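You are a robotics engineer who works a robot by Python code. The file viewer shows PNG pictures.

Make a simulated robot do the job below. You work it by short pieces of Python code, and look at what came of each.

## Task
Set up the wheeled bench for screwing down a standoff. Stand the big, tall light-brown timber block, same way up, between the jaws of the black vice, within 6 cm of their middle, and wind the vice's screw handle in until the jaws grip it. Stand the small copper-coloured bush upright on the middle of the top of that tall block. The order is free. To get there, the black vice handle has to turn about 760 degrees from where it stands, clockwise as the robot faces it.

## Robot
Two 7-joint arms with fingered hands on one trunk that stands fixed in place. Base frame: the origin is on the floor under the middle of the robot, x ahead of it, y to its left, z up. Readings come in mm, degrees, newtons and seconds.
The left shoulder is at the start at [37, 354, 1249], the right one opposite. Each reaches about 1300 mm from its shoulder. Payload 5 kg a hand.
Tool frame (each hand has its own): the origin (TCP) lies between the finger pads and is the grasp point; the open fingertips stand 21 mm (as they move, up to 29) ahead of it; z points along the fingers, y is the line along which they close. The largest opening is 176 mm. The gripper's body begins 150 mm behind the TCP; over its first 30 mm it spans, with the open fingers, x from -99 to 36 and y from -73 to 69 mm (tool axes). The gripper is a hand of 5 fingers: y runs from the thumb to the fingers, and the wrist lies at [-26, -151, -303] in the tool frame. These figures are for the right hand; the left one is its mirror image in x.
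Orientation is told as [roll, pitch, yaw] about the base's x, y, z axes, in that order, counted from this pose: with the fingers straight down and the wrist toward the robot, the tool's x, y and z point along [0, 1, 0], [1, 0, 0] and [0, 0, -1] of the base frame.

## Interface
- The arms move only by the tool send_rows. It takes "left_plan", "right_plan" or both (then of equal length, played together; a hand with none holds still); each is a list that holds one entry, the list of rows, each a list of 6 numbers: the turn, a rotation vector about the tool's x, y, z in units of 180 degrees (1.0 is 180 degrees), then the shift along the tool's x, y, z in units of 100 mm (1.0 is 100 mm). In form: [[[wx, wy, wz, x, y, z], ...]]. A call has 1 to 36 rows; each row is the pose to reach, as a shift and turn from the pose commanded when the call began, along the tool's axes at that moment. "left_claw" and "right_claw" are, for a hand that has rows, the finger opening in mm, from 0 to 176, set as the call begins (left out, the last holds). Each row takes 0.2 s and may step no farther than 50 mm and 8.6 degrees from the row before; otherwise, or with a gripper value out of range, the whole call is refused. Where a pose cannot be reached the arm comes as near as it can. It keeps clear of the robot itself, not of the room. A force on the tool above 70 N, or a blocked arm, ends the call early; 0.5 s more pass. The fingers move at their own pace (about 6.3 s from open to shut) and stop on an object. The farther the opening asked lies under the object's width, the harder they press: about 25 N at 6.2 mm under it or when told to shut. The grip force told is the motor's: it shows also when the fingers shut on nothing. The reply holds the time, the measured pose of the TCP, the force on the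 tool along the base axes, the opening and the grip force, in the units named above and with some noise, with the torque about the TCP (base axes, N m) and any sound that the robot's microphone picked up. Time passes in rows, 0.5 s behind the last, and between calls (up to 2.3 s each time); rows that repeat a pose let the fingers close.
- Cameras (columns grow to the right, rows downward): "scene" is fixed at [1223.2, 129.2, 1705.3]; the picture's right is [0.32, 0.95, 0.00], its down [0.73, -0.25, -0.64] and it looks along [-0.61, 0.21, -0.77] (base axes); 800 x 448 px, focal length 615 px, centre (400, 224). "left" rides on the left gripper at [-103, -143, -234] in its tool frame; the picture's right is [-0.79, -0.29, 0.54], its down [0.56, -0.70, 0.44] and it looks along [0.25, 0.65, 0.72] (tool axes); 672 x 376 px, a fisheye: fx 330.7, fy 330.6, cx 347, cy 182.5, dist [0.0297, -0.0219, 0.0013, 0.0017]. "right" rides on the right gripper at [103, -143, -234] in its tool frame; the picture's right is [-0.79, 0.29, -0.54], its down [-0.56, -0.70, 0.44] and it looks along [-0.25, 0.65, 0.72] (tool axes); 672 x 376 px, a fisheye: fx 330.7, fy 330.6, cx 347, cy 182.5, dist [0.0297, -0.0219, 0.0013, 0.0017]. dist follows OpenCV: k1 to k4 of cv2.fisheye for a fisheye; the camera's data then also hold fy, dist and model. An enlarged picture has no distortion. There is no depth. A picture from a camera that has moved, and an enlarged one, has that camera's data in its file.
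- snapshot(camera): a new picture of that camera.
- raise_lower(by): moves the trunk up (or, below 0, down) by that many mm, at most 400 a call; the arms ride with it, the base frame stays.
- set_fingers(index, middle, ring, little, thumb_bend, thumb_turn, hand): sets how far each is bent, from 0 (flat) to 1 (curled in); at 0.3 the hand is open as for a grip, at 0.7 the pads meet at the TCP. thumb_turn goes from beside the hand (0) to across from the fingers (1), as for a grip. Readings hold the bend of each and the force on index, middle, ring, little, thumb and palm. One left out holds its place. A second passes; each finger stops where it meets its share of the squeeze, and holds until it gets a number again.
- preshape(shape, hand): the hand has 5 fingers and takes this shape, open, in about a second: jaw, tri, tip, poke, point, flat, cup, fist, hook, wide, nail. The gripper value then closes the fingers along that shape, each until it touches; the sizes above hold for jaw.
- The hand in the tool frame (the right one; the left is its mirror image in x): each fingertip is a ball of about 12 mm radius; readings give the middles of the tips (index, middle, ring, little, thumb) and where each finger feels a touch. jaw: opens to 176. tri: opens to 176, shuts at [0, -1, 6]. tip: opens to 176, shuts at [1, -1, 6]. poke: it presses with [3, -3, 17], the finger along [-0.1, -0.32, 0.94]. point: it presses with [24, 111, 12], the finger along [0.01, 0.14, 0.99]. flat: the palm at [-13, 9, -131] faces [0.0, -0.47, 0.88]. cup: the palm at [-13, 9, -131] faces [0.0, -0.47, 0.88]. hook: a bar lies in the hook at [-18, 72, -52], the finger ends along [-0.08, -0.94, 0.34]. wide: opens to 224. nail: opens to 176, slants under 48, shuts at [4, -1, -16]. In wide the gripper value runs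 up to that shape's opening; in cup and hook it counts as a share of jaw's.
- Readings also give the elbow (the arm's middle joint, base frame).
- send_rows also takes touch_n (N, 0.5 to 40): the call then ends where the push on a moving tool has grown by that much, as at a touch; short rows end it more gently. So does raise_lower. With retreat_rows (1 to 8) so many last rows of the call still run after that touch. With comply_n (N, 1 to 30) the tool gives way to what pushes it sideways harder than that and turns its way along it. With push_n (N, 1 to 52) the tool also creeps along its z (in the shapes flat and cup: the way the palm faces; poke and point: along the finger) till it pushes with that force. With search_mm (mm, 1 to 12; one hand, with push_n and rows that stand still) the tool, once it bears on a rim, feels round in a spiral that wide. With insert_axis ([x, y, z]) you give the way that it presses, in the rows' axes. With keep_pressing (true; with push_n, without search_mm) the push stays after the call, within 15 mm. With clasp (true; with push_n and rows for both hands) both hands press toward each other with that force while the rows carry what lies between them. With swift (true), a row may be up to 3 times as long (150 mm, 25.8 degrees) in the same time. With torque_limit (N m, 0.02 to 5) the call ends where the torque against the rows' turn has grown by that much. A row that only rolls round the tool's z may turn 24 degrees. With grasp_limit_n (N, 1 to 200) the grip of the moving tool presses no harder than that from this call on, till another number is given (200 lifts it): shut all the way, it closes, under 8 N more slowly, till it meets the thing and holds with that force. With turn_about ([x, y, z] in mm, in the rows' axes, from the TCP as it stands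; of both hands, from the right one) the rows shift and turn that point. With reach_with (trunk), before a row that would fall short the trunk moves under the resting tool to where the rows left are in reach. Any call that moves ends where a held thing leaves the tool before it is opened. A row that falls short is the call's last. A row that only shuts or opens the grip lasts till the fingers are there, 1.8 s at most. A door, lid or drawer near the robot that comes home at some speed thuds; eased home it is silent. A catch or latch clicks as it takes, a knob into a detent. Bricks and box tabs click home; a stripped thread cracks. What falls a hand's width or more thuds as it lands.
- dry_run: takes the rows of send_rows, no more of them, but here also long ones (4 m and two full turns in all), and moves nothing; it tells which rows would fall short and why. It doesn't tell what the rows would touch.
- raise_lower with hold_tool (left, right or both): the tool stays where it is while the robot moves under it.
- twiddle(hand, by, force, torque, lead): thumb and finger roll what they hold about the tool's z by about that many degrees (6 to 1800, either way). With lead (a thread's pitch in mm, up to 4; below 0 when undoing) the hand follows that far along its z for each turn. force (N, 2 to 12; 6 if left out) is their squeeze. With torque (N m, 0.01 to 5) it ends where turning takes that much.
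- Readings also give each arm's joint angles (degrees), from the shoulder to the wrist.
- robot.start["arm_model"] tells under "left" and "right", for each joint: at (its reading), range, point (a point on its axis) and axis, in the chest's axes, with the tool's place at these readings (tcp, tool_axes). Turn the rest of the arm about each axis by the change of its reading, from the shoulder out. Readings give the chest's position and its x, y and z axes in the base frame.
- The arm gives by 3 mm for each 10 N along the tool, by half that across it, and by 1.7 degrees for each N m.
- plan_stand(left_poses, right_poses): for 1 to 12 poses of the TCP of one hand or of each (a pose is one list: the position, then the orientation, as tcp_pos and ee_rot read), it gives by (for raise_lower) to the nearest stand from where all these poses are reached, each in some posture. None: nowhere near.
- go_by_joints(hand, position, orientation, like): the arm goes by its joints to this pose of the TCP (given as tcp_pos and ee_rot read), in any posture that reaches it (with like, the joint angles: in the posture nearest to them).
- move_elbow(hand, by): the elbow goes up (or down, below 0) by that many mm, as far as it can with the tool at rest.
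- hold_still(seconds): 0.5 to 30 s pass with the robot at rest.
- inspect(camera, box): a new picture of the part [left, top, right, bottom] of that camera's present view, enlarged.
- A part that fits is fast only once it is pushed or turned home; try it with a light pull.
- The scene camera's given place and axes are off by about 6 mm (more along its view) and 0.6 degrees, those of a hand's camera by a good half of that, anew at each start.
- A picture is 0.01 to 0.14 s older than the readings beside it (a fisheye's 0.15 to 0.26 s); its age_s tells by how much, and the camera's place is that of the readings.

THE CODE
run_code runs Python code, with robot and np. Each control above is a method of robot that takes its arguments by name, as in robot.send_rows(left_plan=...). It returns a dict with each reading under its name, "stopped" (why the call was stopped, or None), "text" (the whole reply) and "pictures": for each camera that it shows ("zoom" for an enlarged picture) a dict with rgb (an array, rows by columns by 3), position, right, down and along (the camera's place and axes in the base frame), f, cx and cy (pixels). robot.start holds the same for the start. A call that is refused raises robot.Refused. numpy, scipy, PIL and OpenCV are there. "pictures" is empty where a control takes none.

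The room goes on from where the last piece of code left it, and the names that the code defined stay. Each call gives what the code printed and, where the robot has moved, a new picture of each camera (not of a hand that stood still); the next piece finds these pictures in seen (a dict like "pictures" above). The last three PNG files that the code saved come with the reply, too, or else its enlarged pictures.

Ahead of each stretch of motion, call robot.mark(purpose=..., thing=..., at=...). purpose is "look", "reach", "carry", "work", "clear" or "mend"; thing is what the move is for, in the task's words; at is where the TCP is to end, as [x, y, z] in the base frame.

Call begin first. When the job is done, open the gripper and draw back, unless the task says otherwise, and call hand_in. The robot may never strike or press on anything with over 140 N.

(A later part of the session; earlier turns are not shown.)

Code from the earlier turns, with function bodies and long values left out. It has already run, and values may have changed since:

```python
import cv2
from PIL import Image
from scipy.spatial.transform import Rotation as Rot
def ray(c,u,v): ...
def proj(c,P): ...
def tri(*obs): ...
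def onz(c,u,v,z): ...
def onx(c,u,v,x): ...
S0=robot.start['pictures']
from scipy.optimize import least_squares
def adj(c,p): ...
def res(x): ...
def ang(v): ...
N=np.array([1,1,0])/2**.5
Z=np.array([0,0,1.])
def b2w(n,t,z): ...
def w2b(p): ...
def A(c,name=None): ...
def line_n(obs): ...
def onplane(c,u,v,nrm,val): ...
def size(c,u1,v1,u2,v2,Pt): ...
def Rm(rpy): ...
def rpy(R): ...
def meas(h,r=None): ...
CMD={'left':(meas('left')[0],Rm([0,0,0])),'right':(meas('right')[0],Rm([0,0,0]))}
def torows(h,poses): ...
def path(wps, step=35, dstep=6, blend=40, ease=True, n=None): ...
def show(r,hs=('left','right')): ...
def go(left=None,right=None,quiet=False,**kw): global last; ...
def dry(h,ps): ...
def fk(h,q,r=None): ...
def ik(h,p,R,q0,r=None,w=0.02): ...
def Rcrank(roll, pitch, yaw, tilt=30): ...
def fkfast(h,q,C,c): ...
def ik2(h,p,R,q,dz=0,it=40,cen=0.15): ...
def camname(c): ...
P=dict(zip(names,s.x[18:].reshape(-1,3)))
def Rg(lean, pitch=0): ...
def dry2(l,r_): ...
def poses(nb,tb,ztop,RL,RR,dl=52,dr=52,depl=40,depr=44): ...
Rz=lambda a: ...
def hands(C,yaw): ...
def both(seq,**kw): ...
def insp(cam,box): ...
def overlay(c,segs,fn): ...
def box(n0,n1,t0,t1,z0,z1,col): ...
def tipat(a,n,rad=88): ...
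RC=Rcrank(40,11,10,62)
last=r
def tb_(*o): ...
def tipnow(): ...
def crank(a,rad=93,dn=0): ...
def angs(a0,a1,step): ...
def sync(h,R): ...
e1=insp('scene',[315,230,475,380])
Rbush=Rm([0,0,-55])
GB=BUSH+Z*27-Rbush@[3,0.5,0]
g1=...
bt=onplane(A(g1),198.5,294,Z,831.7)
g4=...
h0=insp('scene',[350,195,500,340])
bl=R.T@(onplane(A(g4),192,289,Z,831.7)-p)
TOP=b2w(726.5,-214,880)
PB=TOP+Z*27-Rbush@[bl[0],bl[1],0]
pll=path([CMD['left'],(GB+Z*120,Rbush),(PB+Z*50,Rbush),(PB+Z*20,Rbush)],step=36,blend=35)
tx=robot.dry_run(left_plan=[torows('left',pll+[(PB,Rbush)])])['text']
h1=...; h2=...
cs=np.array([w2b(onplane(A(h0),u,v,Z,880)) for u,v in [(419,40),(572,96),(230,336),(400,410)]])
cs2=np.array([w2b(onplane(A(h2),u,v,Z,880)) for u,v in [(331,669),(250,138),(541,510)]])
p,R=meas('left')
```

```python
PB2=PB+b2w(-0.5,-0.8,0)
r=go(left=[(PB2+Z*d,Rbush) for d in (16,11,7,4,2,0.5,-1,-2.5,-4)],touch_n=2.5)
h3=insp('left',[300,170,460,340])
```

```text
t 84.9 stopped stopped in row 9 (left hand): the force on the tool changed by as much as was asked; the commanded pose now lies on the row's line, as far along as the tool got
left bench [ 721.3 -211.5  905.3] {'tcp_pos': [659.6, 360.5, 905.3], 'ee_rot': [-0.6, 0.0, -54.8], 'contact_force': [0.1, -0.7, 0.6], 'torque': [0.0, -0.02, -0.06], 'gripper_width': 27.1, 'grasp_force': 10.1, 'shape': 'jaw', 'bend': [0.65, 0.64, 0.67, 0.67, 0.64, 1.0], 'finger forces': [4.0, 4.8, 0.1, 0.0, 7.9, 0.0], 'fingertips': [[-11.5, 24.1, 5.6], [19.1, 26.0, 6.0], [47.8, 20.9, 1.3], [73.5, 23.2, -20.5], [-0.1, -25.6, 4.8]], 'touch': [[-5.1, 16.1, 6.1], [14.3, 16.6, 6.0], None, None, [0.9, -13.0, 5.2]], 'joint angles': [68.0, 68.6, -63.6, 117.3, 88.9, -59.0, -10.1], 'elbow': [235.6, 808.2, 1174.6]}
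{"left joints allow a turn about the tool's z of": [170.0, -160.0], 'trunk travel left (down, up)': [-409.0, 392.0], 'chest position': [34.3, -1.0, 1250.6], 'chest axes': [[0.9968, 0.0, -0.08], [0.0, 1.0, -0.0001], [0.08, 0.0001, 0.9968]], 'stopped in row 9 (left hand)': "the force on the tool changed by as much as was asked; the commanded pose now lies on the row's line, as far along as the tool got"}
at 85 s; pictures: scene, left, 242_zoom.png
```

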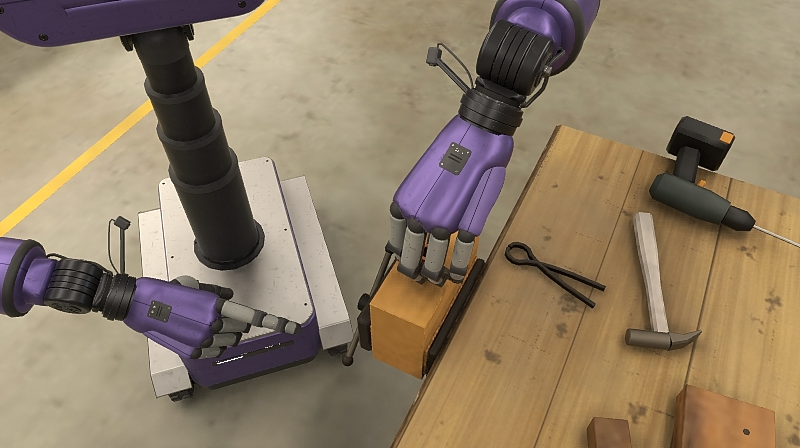

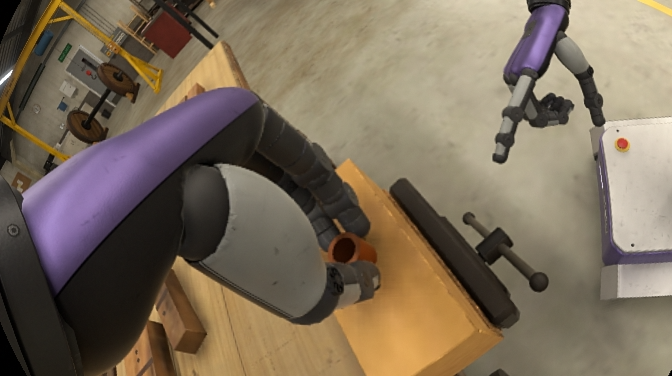

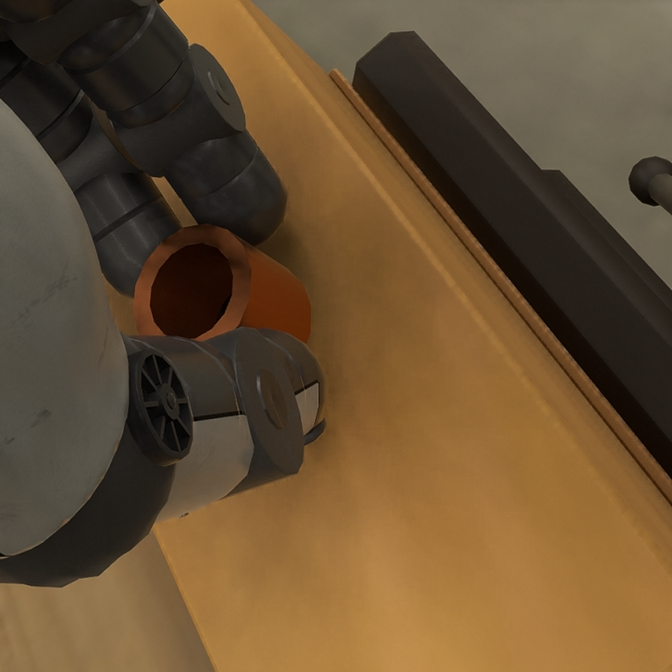

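```python
p0,Rl=CMD['left'];endL=p0+b2w(-20,110,170)
robot.mark(purpose='clear',thing='small copper-coloured bush',at=endL.round().tolist())
r=go(left=[(p0,Rl)]*5+path([(p0,Rl),(p0+Z*85,Rl),(endL,Rl)],step=30,blend=30),left_claw=90)
k1=insp('scene',[350,195,500,340]);k2=insp('left',[300,90,520,290]);k3=insp('right',[230,0,430,150])
```

```text
t 89.5 stopped None
left bench [ 699.5 -102.6 1075. ] {'tcp_pos': [567.2, 422.1, 1075.0], 'ee_rot': [-0.3, -0.4, -54.8], 'contact_force': [-0.7, 0.1, 0.7], 'torque': [-0.06, -0.03, 0.02], 'gripper_width': 89.4, 'grasp_force': 0.0, 'shape': 'jaw', 'bend': [0.5, 0.5, 0.49, 0.49, 0.49, 1.0], 'finger forces': [0.0, 0.0, 0.0, 0.0, 0.1, 0.0], 'fingertips': [[-11.6, 56.5, 6.6], [19.4, 57.0, 7.1], [48.9, 58.1, 0.4], [73.6, 62.4, -20.2], [0.0, -58.9, 5.3]], 'joint angles': [77.8, 81.4, -54.6, 124.9, 106.1, -70.0, -10.8], 'elbow': [143.5, 840.7, 1242.2]}
{"left joints allow a turn about the tool's z of": [170.0, -180.0], 'trunk travel left (down, up)': [-409.0, 392.0], 'chest position': [34.0, -1.0, 1250.2], 'chest axes': [[0.9968, 0.0, -0.0798], [0.0, 1.0, -0.0001], [0.0798, 0.0001, 0.9968]]}
at 90 s; pictures: scene, left, 245_zoom.png, 246_zoom.png, 247_zoom.png
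```

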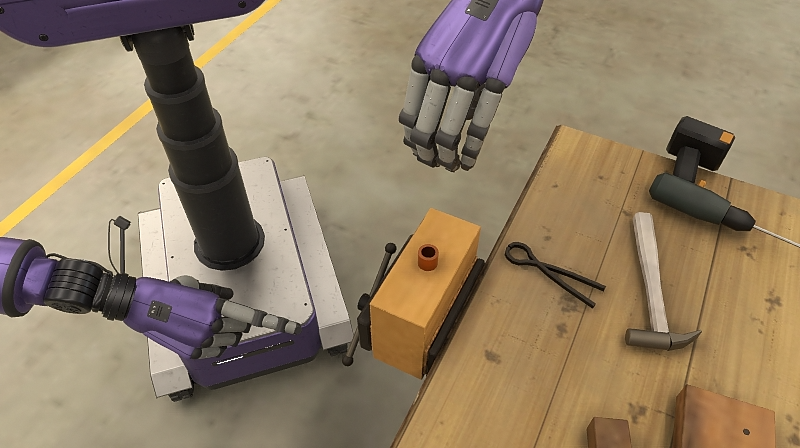

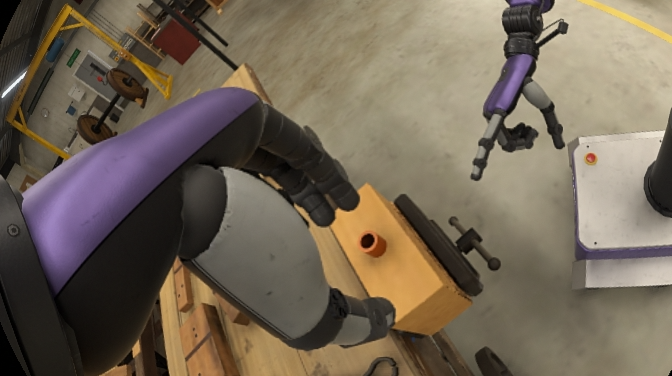

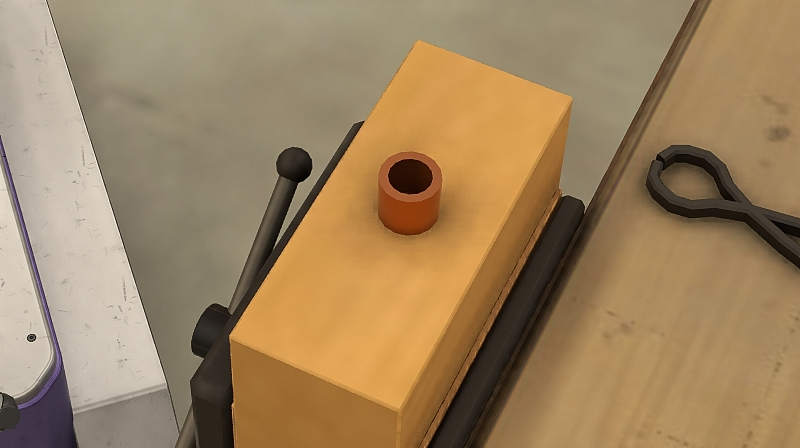

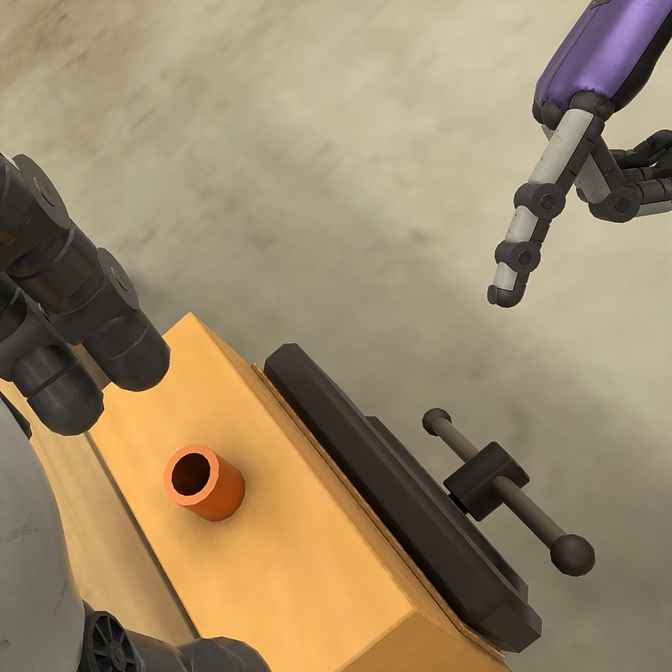

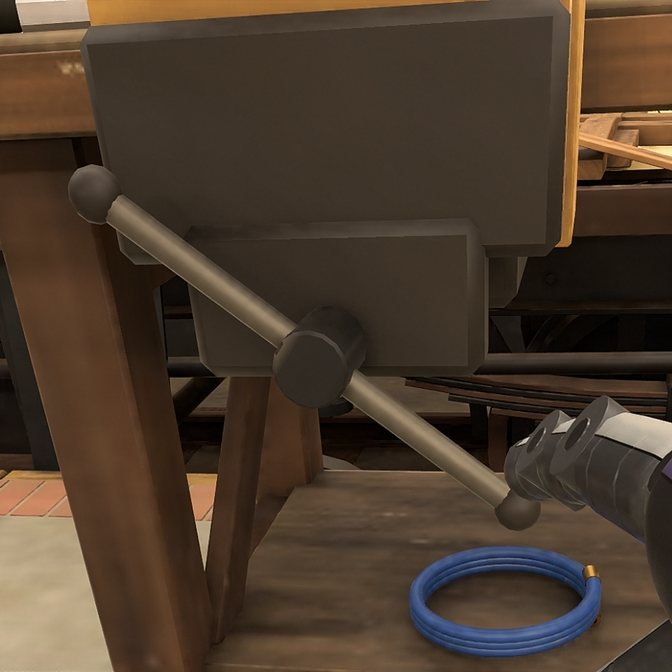

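```python
import glob
print('bush',tb_((k1,410,176),(k2,191,474)))
def ballang(c,img,u,v,rad):
    g=np.asarray(img)[...,:3].astype(float).mean(2);pts=[]
    from scipy.ndimage import map_coordinates
    for a in np.radians(np.arange(-200,45,6)):
        rr=np.arange(rad*0.5,rad*1.45,0.1);x=u+rr*np.cos(a);y=v+rr*np.sin(a);pr=map_coordinates(g,[y,x],order=1)
        th=(pr[:15].mean()+pr[-15:].mean())/2;i=np.argmax(pr>th);pts.append((x[i],y[i]))
    pts=np.array(pts);s_=least_squares(lambda q:np.hypot(*(pts-q[:2]).T)-q[2],[u,v,rad],loss='soft_l1').x
    aa=np.arange(20,60,0.02);Pw=np.array([b2w(604,-214.7+119.5*np.cos(np.radians(a)),668+119.5*np.sin(np.radians(a))) for a in aa])
    e=np.linalg.norm(proj(A(c),Pw)-s_[:2],axis=1);return s_.round(2),round(aa[e.argmin()],2),round(e.min(),1)
for fn,c,u,v in [('207_zoom.png',e1,387,54),('214_zoom.png',e1,386,54),('220_zoom.png',e1,384,54),('235_zoom.png',h0,291,164),('245_zoom.png',k1,294,164)]:
    f=glob.glob('**/'+fn,recursive=True)+glob.glob('/workdir/**/'+fn,recursive=True)
    if f:print(fn,ballang(c,Image.open(f[0]),u,v,17.5))
print(ballang(e1,e1['rgb'],384,54,17.5),ballang(h0,h0['rgb'],291,164,17.5),ballang(k1,k1['rgb'],294,164,17.5))
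last=robot.hold_still(seconds=3)
k4=insp('scene',[350,195,500,340]);print(last['t'],ballang(k4,k4['rgb'],294,164,17.5))
```

```text
bush (array([ 724.9, -212.1,  908.4]), [0.8, 0.8])
207_zoom.png (array([386.99,  54.72,  17.61]), np.float64(36.4), np.float64(0.3))
214_zoom.png (array([385.66,  54.56,  17.63]), np.float64(37.86), np.float64(0.2))
220_zoom.png (array([384.15,  54.46,  17.67]), np.float64(39.44), np.float64(0.1))
235_zoom.png (array([290.96, 164.54,  18.28]), np.float64(39.48), np.float64(0.0))
245_zoom.png (array([293.81, 164.71,  18.17]), np.float64(36.54), np.float64(0.3))
(array([384.15,  54.46,  17.67]), np.float64(39.44), np.float64(0.1)) (array([290.96, 164.54,  18.28]), np.float64(39.48), np.float64(0.0)) (array([293.81, 164.71,  18.17]), np.float64(36.54), np.float64(0.3))
92.5 (array([293.81, 164.72,  18.19]), np.float64(36.54), np.float64(0.3))
at 93 s; pictures: scene, 250_zoom.png
```

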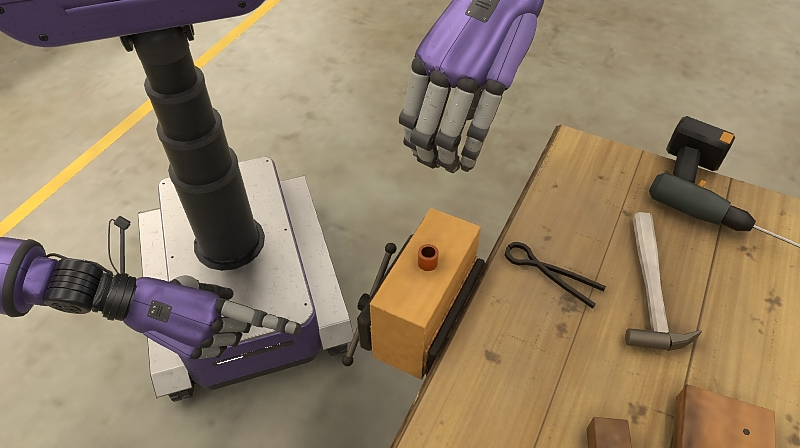

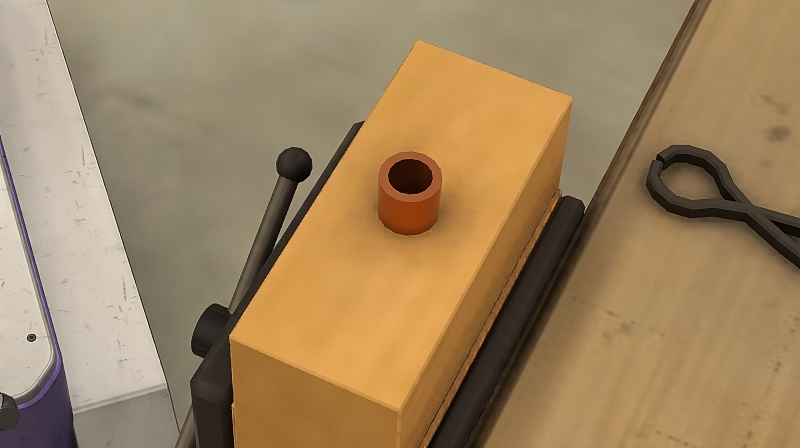

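```python
import os
fs=sorted(f for f in glob.glob('**/*scene*.png',recursive=True) if os.path.basename(f)[:3].isdigit() and int(os.path.basename(f)[:3])>=203)
for f in fs:
    im=np.array(Image.open(f).convert('RGB')).astype(float).mean(2)[240:252,382:399];w=np.clip(100-im,0,None)
    print(f,round((w.sum(0)@np.arange(382,399))/w.sum(),2))
```

```text
pics/203_scene.png 387.34
pics/209_scene.png 390.51
pics/217_scene.png 390.14
pics/222_scene.png 389.58
pics/227_scene.png 389.58
pics/231_scene.png 389.59
pics/234_scene.png 389.58
pics/240_scene.png 391.02
pics/243_scene.png 390.12
pics/248_scene.png 390.43
pics/251_scene.png 390.44
at 93 s; pictures: none, as the robot has not moved
```

```python
for f in fs[5:]:
    im=np.array(Image.open(f).convert('RGB')).astype(float).mean(2)[359:369,340:358];w=np.clip(80-im,0,None)
    print(f,round((w.sum(0)@np.arange(340,358))/w.sum(),2),round((w.sum(1)@np.arange(359,369))/w.sum(),2))
print(w2b(onplane(A(h2),498,259,N,604)),w2b(onplane(A(k2),436,421,N,604)))
```

```text
pics/231_scene.png 347.93 361.76
pics/234_scene.png 347.97 361.75
pics/240_scene.png 348.0 361.76
pics/243_scene.png 347.09 362.0
pics/248_scene.png 347.11 362.0
pics/251_scene.png 347.08 362.0
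[ 604.         -327.40546359  548.43208312] [ 604.         -294.14324913  615.32739457]
at 93 s; pictures: none, as the robot has not moved
```

```python
robot.mark(purpose='mend',thing='black vice handle',at=crank(-765,92,1)[0].round().tolist())
ps=path([CMD['right'],crank(-735,92,-40),crank(-738,92,0),crank(-745,92,1)],step=22,blend=10)
tx=robot.dry_run(right_plan=[torows('right',ps)])['text'];print(tx[:80])
if tx.startswith('every row'):
    r=go(right=ps);print(tipnow())
    if not r['stopped']:
        r=go(right=[crank(a,92,1) for a in np.arange(-748,-788,-2.5)],touch_n=17);print(tipnow())
    k5=insp('scene',[350,195,500,340]);print(ballang(k5,k5['rgb'],291,164,17.5))
```

```text
every row is in reach
right fingertips at the last pose, as now bent (base frame
t 94.8 stopped None
right bench [ 465.1 -265.8  554. ] {'tcp_pos': [516.8, 140.9, 554.0], 'ee_rot': [40.5, -10.8, 37.3], 'contact_force': [0.4, -0.8, 0.4], 'torque': [-0.03, 0.01, 0.02], 'gripper_width': 232.7, 'grasp_force': 0.1, 'shape': 'fingers', 'bend': [0.0, 0.85, 0.85, 0.85, 0.53, 0.98], 'finger forces': [0.0, 0.0, 0.0, 0.0, 0.1, 0.1], 'fingertips': [[20.4, 168.2, -43.3], [-15.8, -22.9, -49.6], [-42.7, -27.9, -54.6], [-60.4, -24.0, -66.9], [0.4, -74.1, 5.0]], 'joint angles': [39.2, 27.1, -81.5, 93.7, -126.0, 15.8, -149.2], 'elbow': [308.2, -548.1, 876.8]}
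{"right joints allow a turn about the tool's z of": [310.0, 0.0], 'trunk travel left (down, up)': [-409.0, 392.0], 'chest position': [34.3, -0.9, 1250.2], 'chest axes': [[0.9968, 0.0, -0.0801], [0.0, 1.0, -0.0001], [0.0801, 0.0001, 0.9968]]}
(array([ 618.5, -299.3,  630.9]), np.float64(-23.1), np.float64(92.0))
t 98.5 stopped stopped in row 16 (right hand): the force on the tool changed by as much as was asked; the commanded pose now lies on the row's line, as far along as the tool got
right bench [ 471.1 -243.8  520.6] {'tcp_pos': [505.5, 160.7, 520.6], 'ee_rot': [42.1, -14.9, 32.7], 'contact_force': [4.9, -3.0, 5.4], 'torque': [0.54, -0.39, -0.55], 'gripper_width': 239.6, 'grasp_force': 4.0, 'shape': 'fingers', 'bend': [0.0, 0.85, 0.85, 0.85, 0.53, 0.98], 'finger forces': [7.2, 0.0, 0.0, 0.0, 0.0, 0.1], 'fingertips': [[23.7, 172.8, -48.4], [-15.8, -22.9, -49.6], [-42.7, -27.9, -54.6], [-60.4, -24.0, -66.9], [0.4, -74.1, 5.0]], 'touch': [[22.8, 161.4, -48.0], None, None, None, None], 'joint angles': [29.6, 24.1, -75.2, 90.3, -134.2, 11.0, -150.0], 'elbow': [248.0, -527.0, 830.5]}
{"right joints allow a turn about the tool's z of": [30.0, -120.0], 'trunk travel left (down, up)': [-408.0, 393.0], 'chest position': [34.4, -0.7, 1250.2], 'chest axes': [[0.9968, 0.0, -0.0801], [0.0, 1.0, -0.0003], [0.0801, 0.0003, 0.9968]], 'stopped in row 16 (right hand)': "the force on the tool changed by as much as was asked; the commanded pose now lies on the row's line, as far along as the tool got"}
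(array([ 618.1, -291.1,  615.1]), np.float64(-34.2), np.float64(92.3))
(array([290.54, 164.49,  18.3 ]), np.float64(39.9), np.float64(0.0))
at 98 s; pictures: scene, right, 255_zoom.png
```

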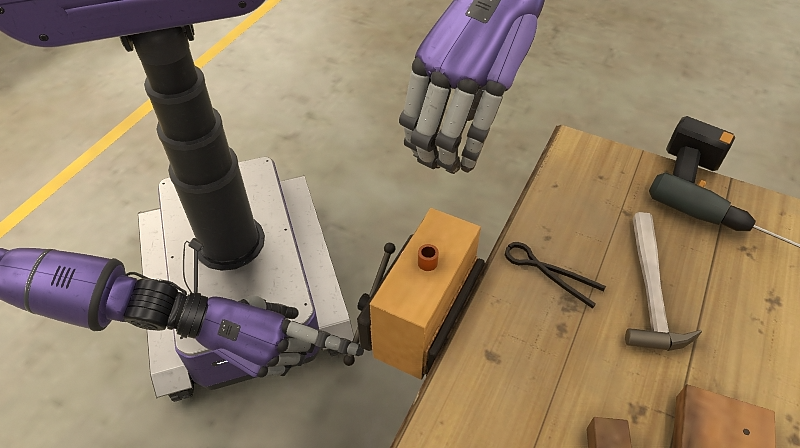

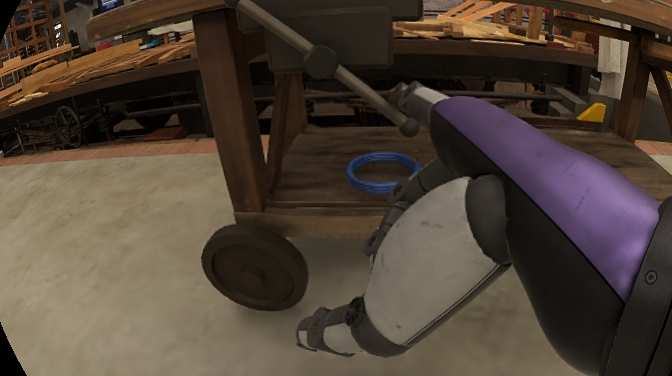

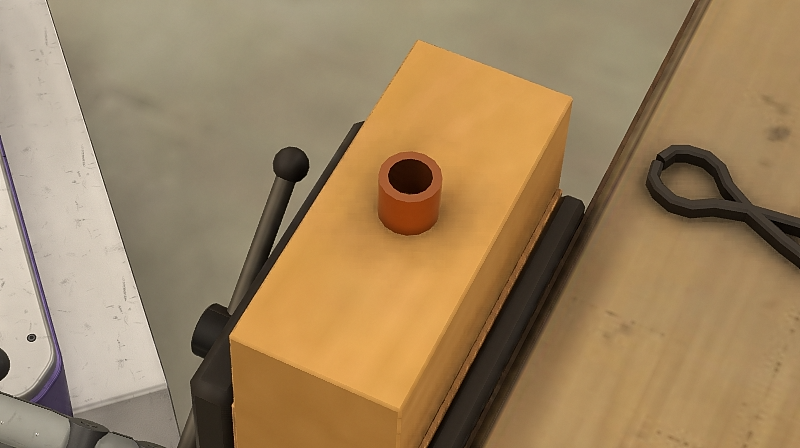

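```python
d=robot.dry_run(right_plan=[[[0,0,0,0,0,0]]]);W=np.array(d[[k for k in d if 'fingertips' in k][0]],float);Lc=np.array(last['right_fingertips'])
Rk=Rot.align_vectors(W-W.mean(0),Lc-Lc.mean(0))[0].as_matrix();pk=W.mean(0)-Rk@Lc.mean(0);CMD['right']=(pk,Rk)
off=b2w(-3,-9,23);endR=(pk+b2w(-130,-45,65),RC)
prr=[(pk+off*0.45,Rk),(pk+off,Rk),(pk+off+b2w(-20,-3,7),Rk)]+path([(pk+off+b2w(-20,-3,7),Rk),(pk+off+b2w(-60,-6,14),Rk),endR],n=6,blend=20,ease=False)
robot.mark(purpose='clear',thing='black vice handle',at=endR[0].round().tolist())
r=go(right=prr,right_claw=150)
k6=insp('scene',[350,195,500,340]);print(ballang(k6,k6['rgb'],291,164,17.5))
last=robot.hold_still(seconds=3);show(last,['right'])
k7=insp('scene',[350,195,500,340]);print(ballang(k7,k7['rgb'],291,164,17.5))
```

```text
t 100.8 stopped None
right bench [ 339.4 -286.7  581.8] {'tcp_pos': [442.7, 37.3, 581.8], 'ee_rot': [40.6, -10.7, 36.9], 'contact_force': [-1.1, 0.9, -1.2], 'torque': [0.05, -0.03, -0.05], 'gripper_width': 150.5, 'grasp_force': 0.1, 'shape': 'jaw', 'bend': [0.36, 0.36, 0.36, 0.38, 0.35, 0.98], 'finger forces': [0.0, 0.1, 0.0, 0.0, 0.0, 0.0], 'fingertips': [[10.9, 86.6, 6.9], [-20.4, 87.0, 5.8], [-47.8, 87.5, 1.3], [-74.1, 84.8, -26.3], [-0.5, -89.7, 6.0]], 'joint angles': [31.9, 40.8, -77.5, 108.9, -130.4, 16.5, -148.1], 'elbow': [232.8, -653.5, 899.3]}
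{"right joints allow a turn about the tool's z of": [360.0, 0.0], 'trunk travel left (down, up)': [-408.0, 393.0], 'chest position': [34.2, -0.9, 1250.2], 'chest axes': [[0.9968, 0.0, -0.08], [0.0, 1.0, -0.0001], [0.08, 0.0001, 0.9968]]}
(array([284.93, 165.32,  18.35]), np.float64(45.3), np.float64(0.3))
t 103.8 stopped None
right bench [ 340.5 -286.6  583.5] {'tcp_pos': [443.4, 38.1, 583.5], 'ee_rot': [40.6, -10.5, 37.3], 'contact_force': [0.0, 0.2, 0.3], 'mean force': [0.04, 0.14, -0.15], 'torque': [0.03, 0.01, 0.0], 'gripper_width': 150.5, 'grasp_force': 0.0, 'shape': 'jaw', 'bend': [0.36, 0.36, 0.36, 0.38, 0.35, 0.98], 'finger forces': [0.1, 0.0, 0.0, 0.0, 0.0, 0.1], 'fingertips': [[10.9, 86.6, 6.9], [-20.4, 87.0, 5.8], [-47.8, 87.5, 1.3], [-74.1, 84.8, -26.3], [-0.5, -89.7, 6.0]], 'joint angles': [32.8, 40.9, -78.3, 108.8, -129.4, 16.3, -148.4], 'elbow': [235.1, -653.8, 899.8]}
{'trunk travel left (down, up)': [-408.0, 393.0], 'chest position': [34.3, -1.0, 1250.2], 'chest axes': [[0.9968, 0.0, -0.0801], [0.0, 1.0, -0.0001], [0.0801, 0.0001, 0.9968]]}
(array([284.92, 165.32,  18.35]), np.float64(45.3), np.float64(0.3))
at 104 s; pictures: scene, right, 259_zoom.png, 261_zoom.png
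```

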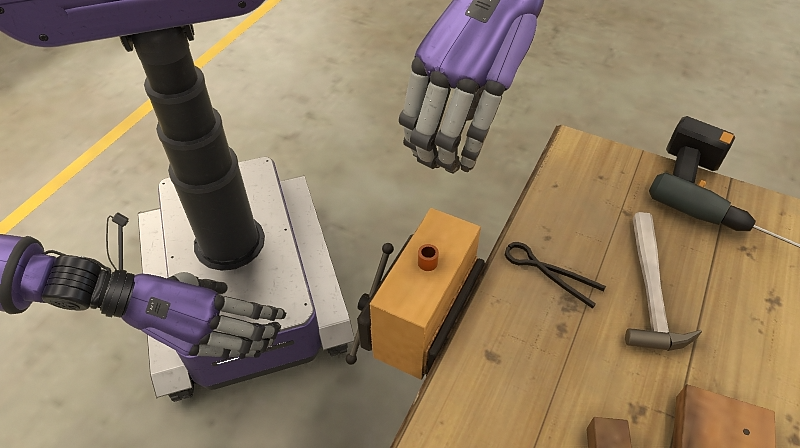

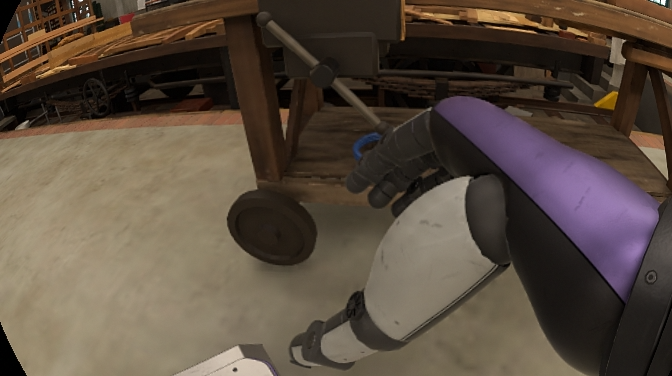

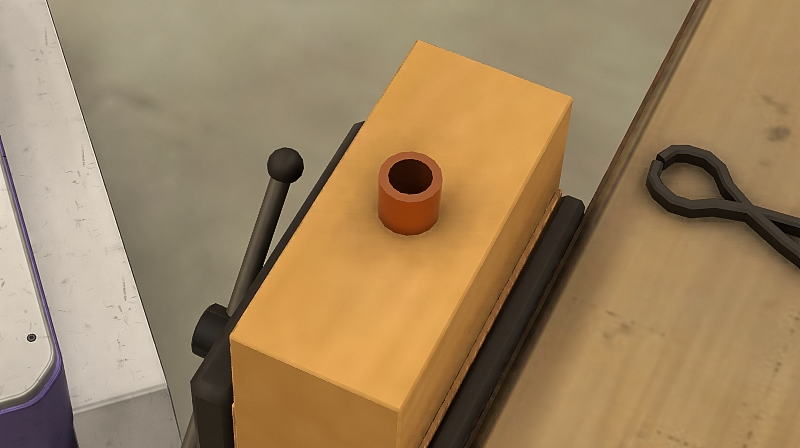

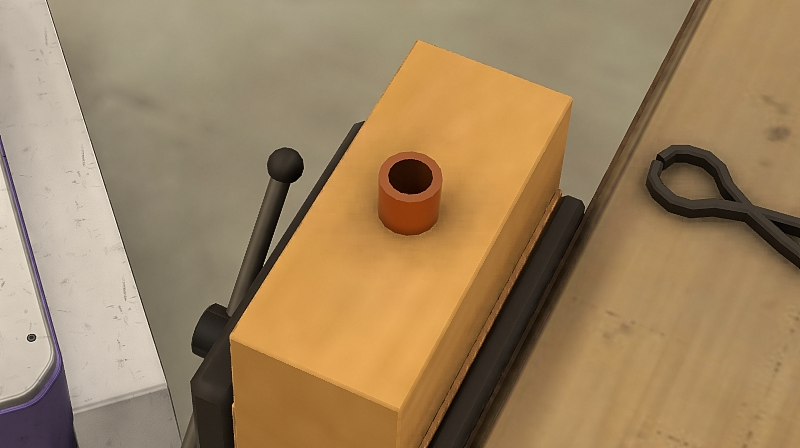

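```python
fin=robot.snapshot(camera='scene')['pictures']['scene']
def shift(a,b,box):
    x0,y0,x1,y1=box;f=lambda im:np.float32(im['rgb'][y0:y1,x0:x1].mean(2));A_,B_=f(a),f(b)
    return np.round(cv2.phaseCorrelate(A_,B_,cv2.createHanningWindow(A_.shape[::-1],cv2.CV_32F))[0],2)
for nm,bx in dict(tongs=(570,270,610,310),hammer=(616,208,712,358),drill=(644,170,764,234),plane=(672,380,780,444)).items():print(nm,shift(S0['scene'],fin,bx))
print('block',shift(k5,k7,(530,70,594,134)),'fixed jaw',shift(k5,k7,(564,180,612,228)))
print('bush',w2b(onplane(A(k7),410,176.5,Z,911)),'top middle',cs.mean(0),'jaw middle t',(w2b(P['ftr'])[1]+w2b(P['ftl'])[1])/2)
m1=insp('scene',[350,290,450,385]);m2=insp('left',[330,170,510,340])
```

```text
tongs [-0.06  0.11]
hammer [0.05 0.01]
drill [ 0.03 -0.03]
plane [ 0.03 -0.04]
block [0.06 0.16] fixed jaw [ 0.04 -0.03]
bush [ 725.0150001  -214.39797934  911.        ] top middle [ 725.74586272 -213.37145539  880.        ] jaw middle t -213.96837913850598
at 104 s; pictures: 264_zoom.png, 265_zoom.png
```

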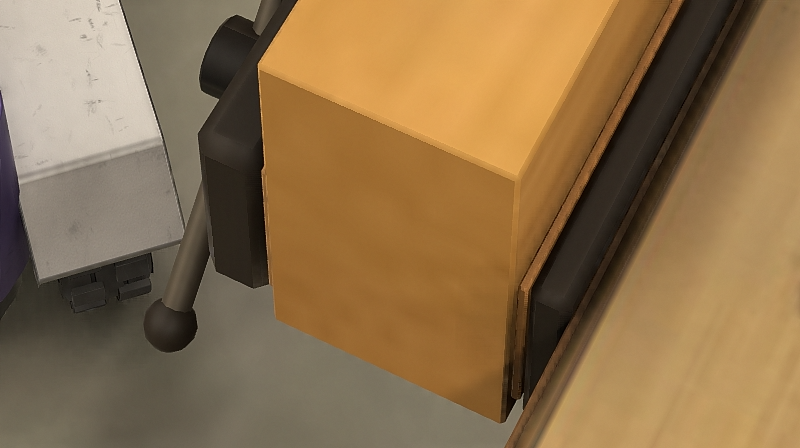

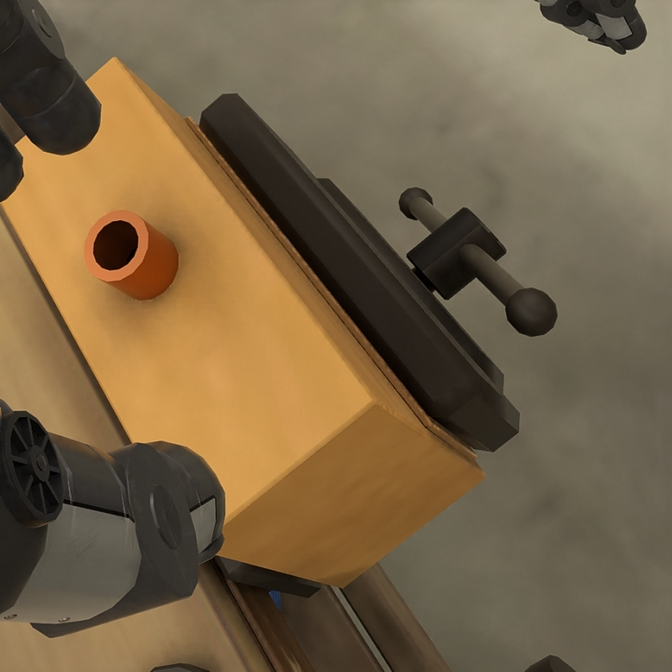

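Request:
hand_in()

```text
Handed in.
```

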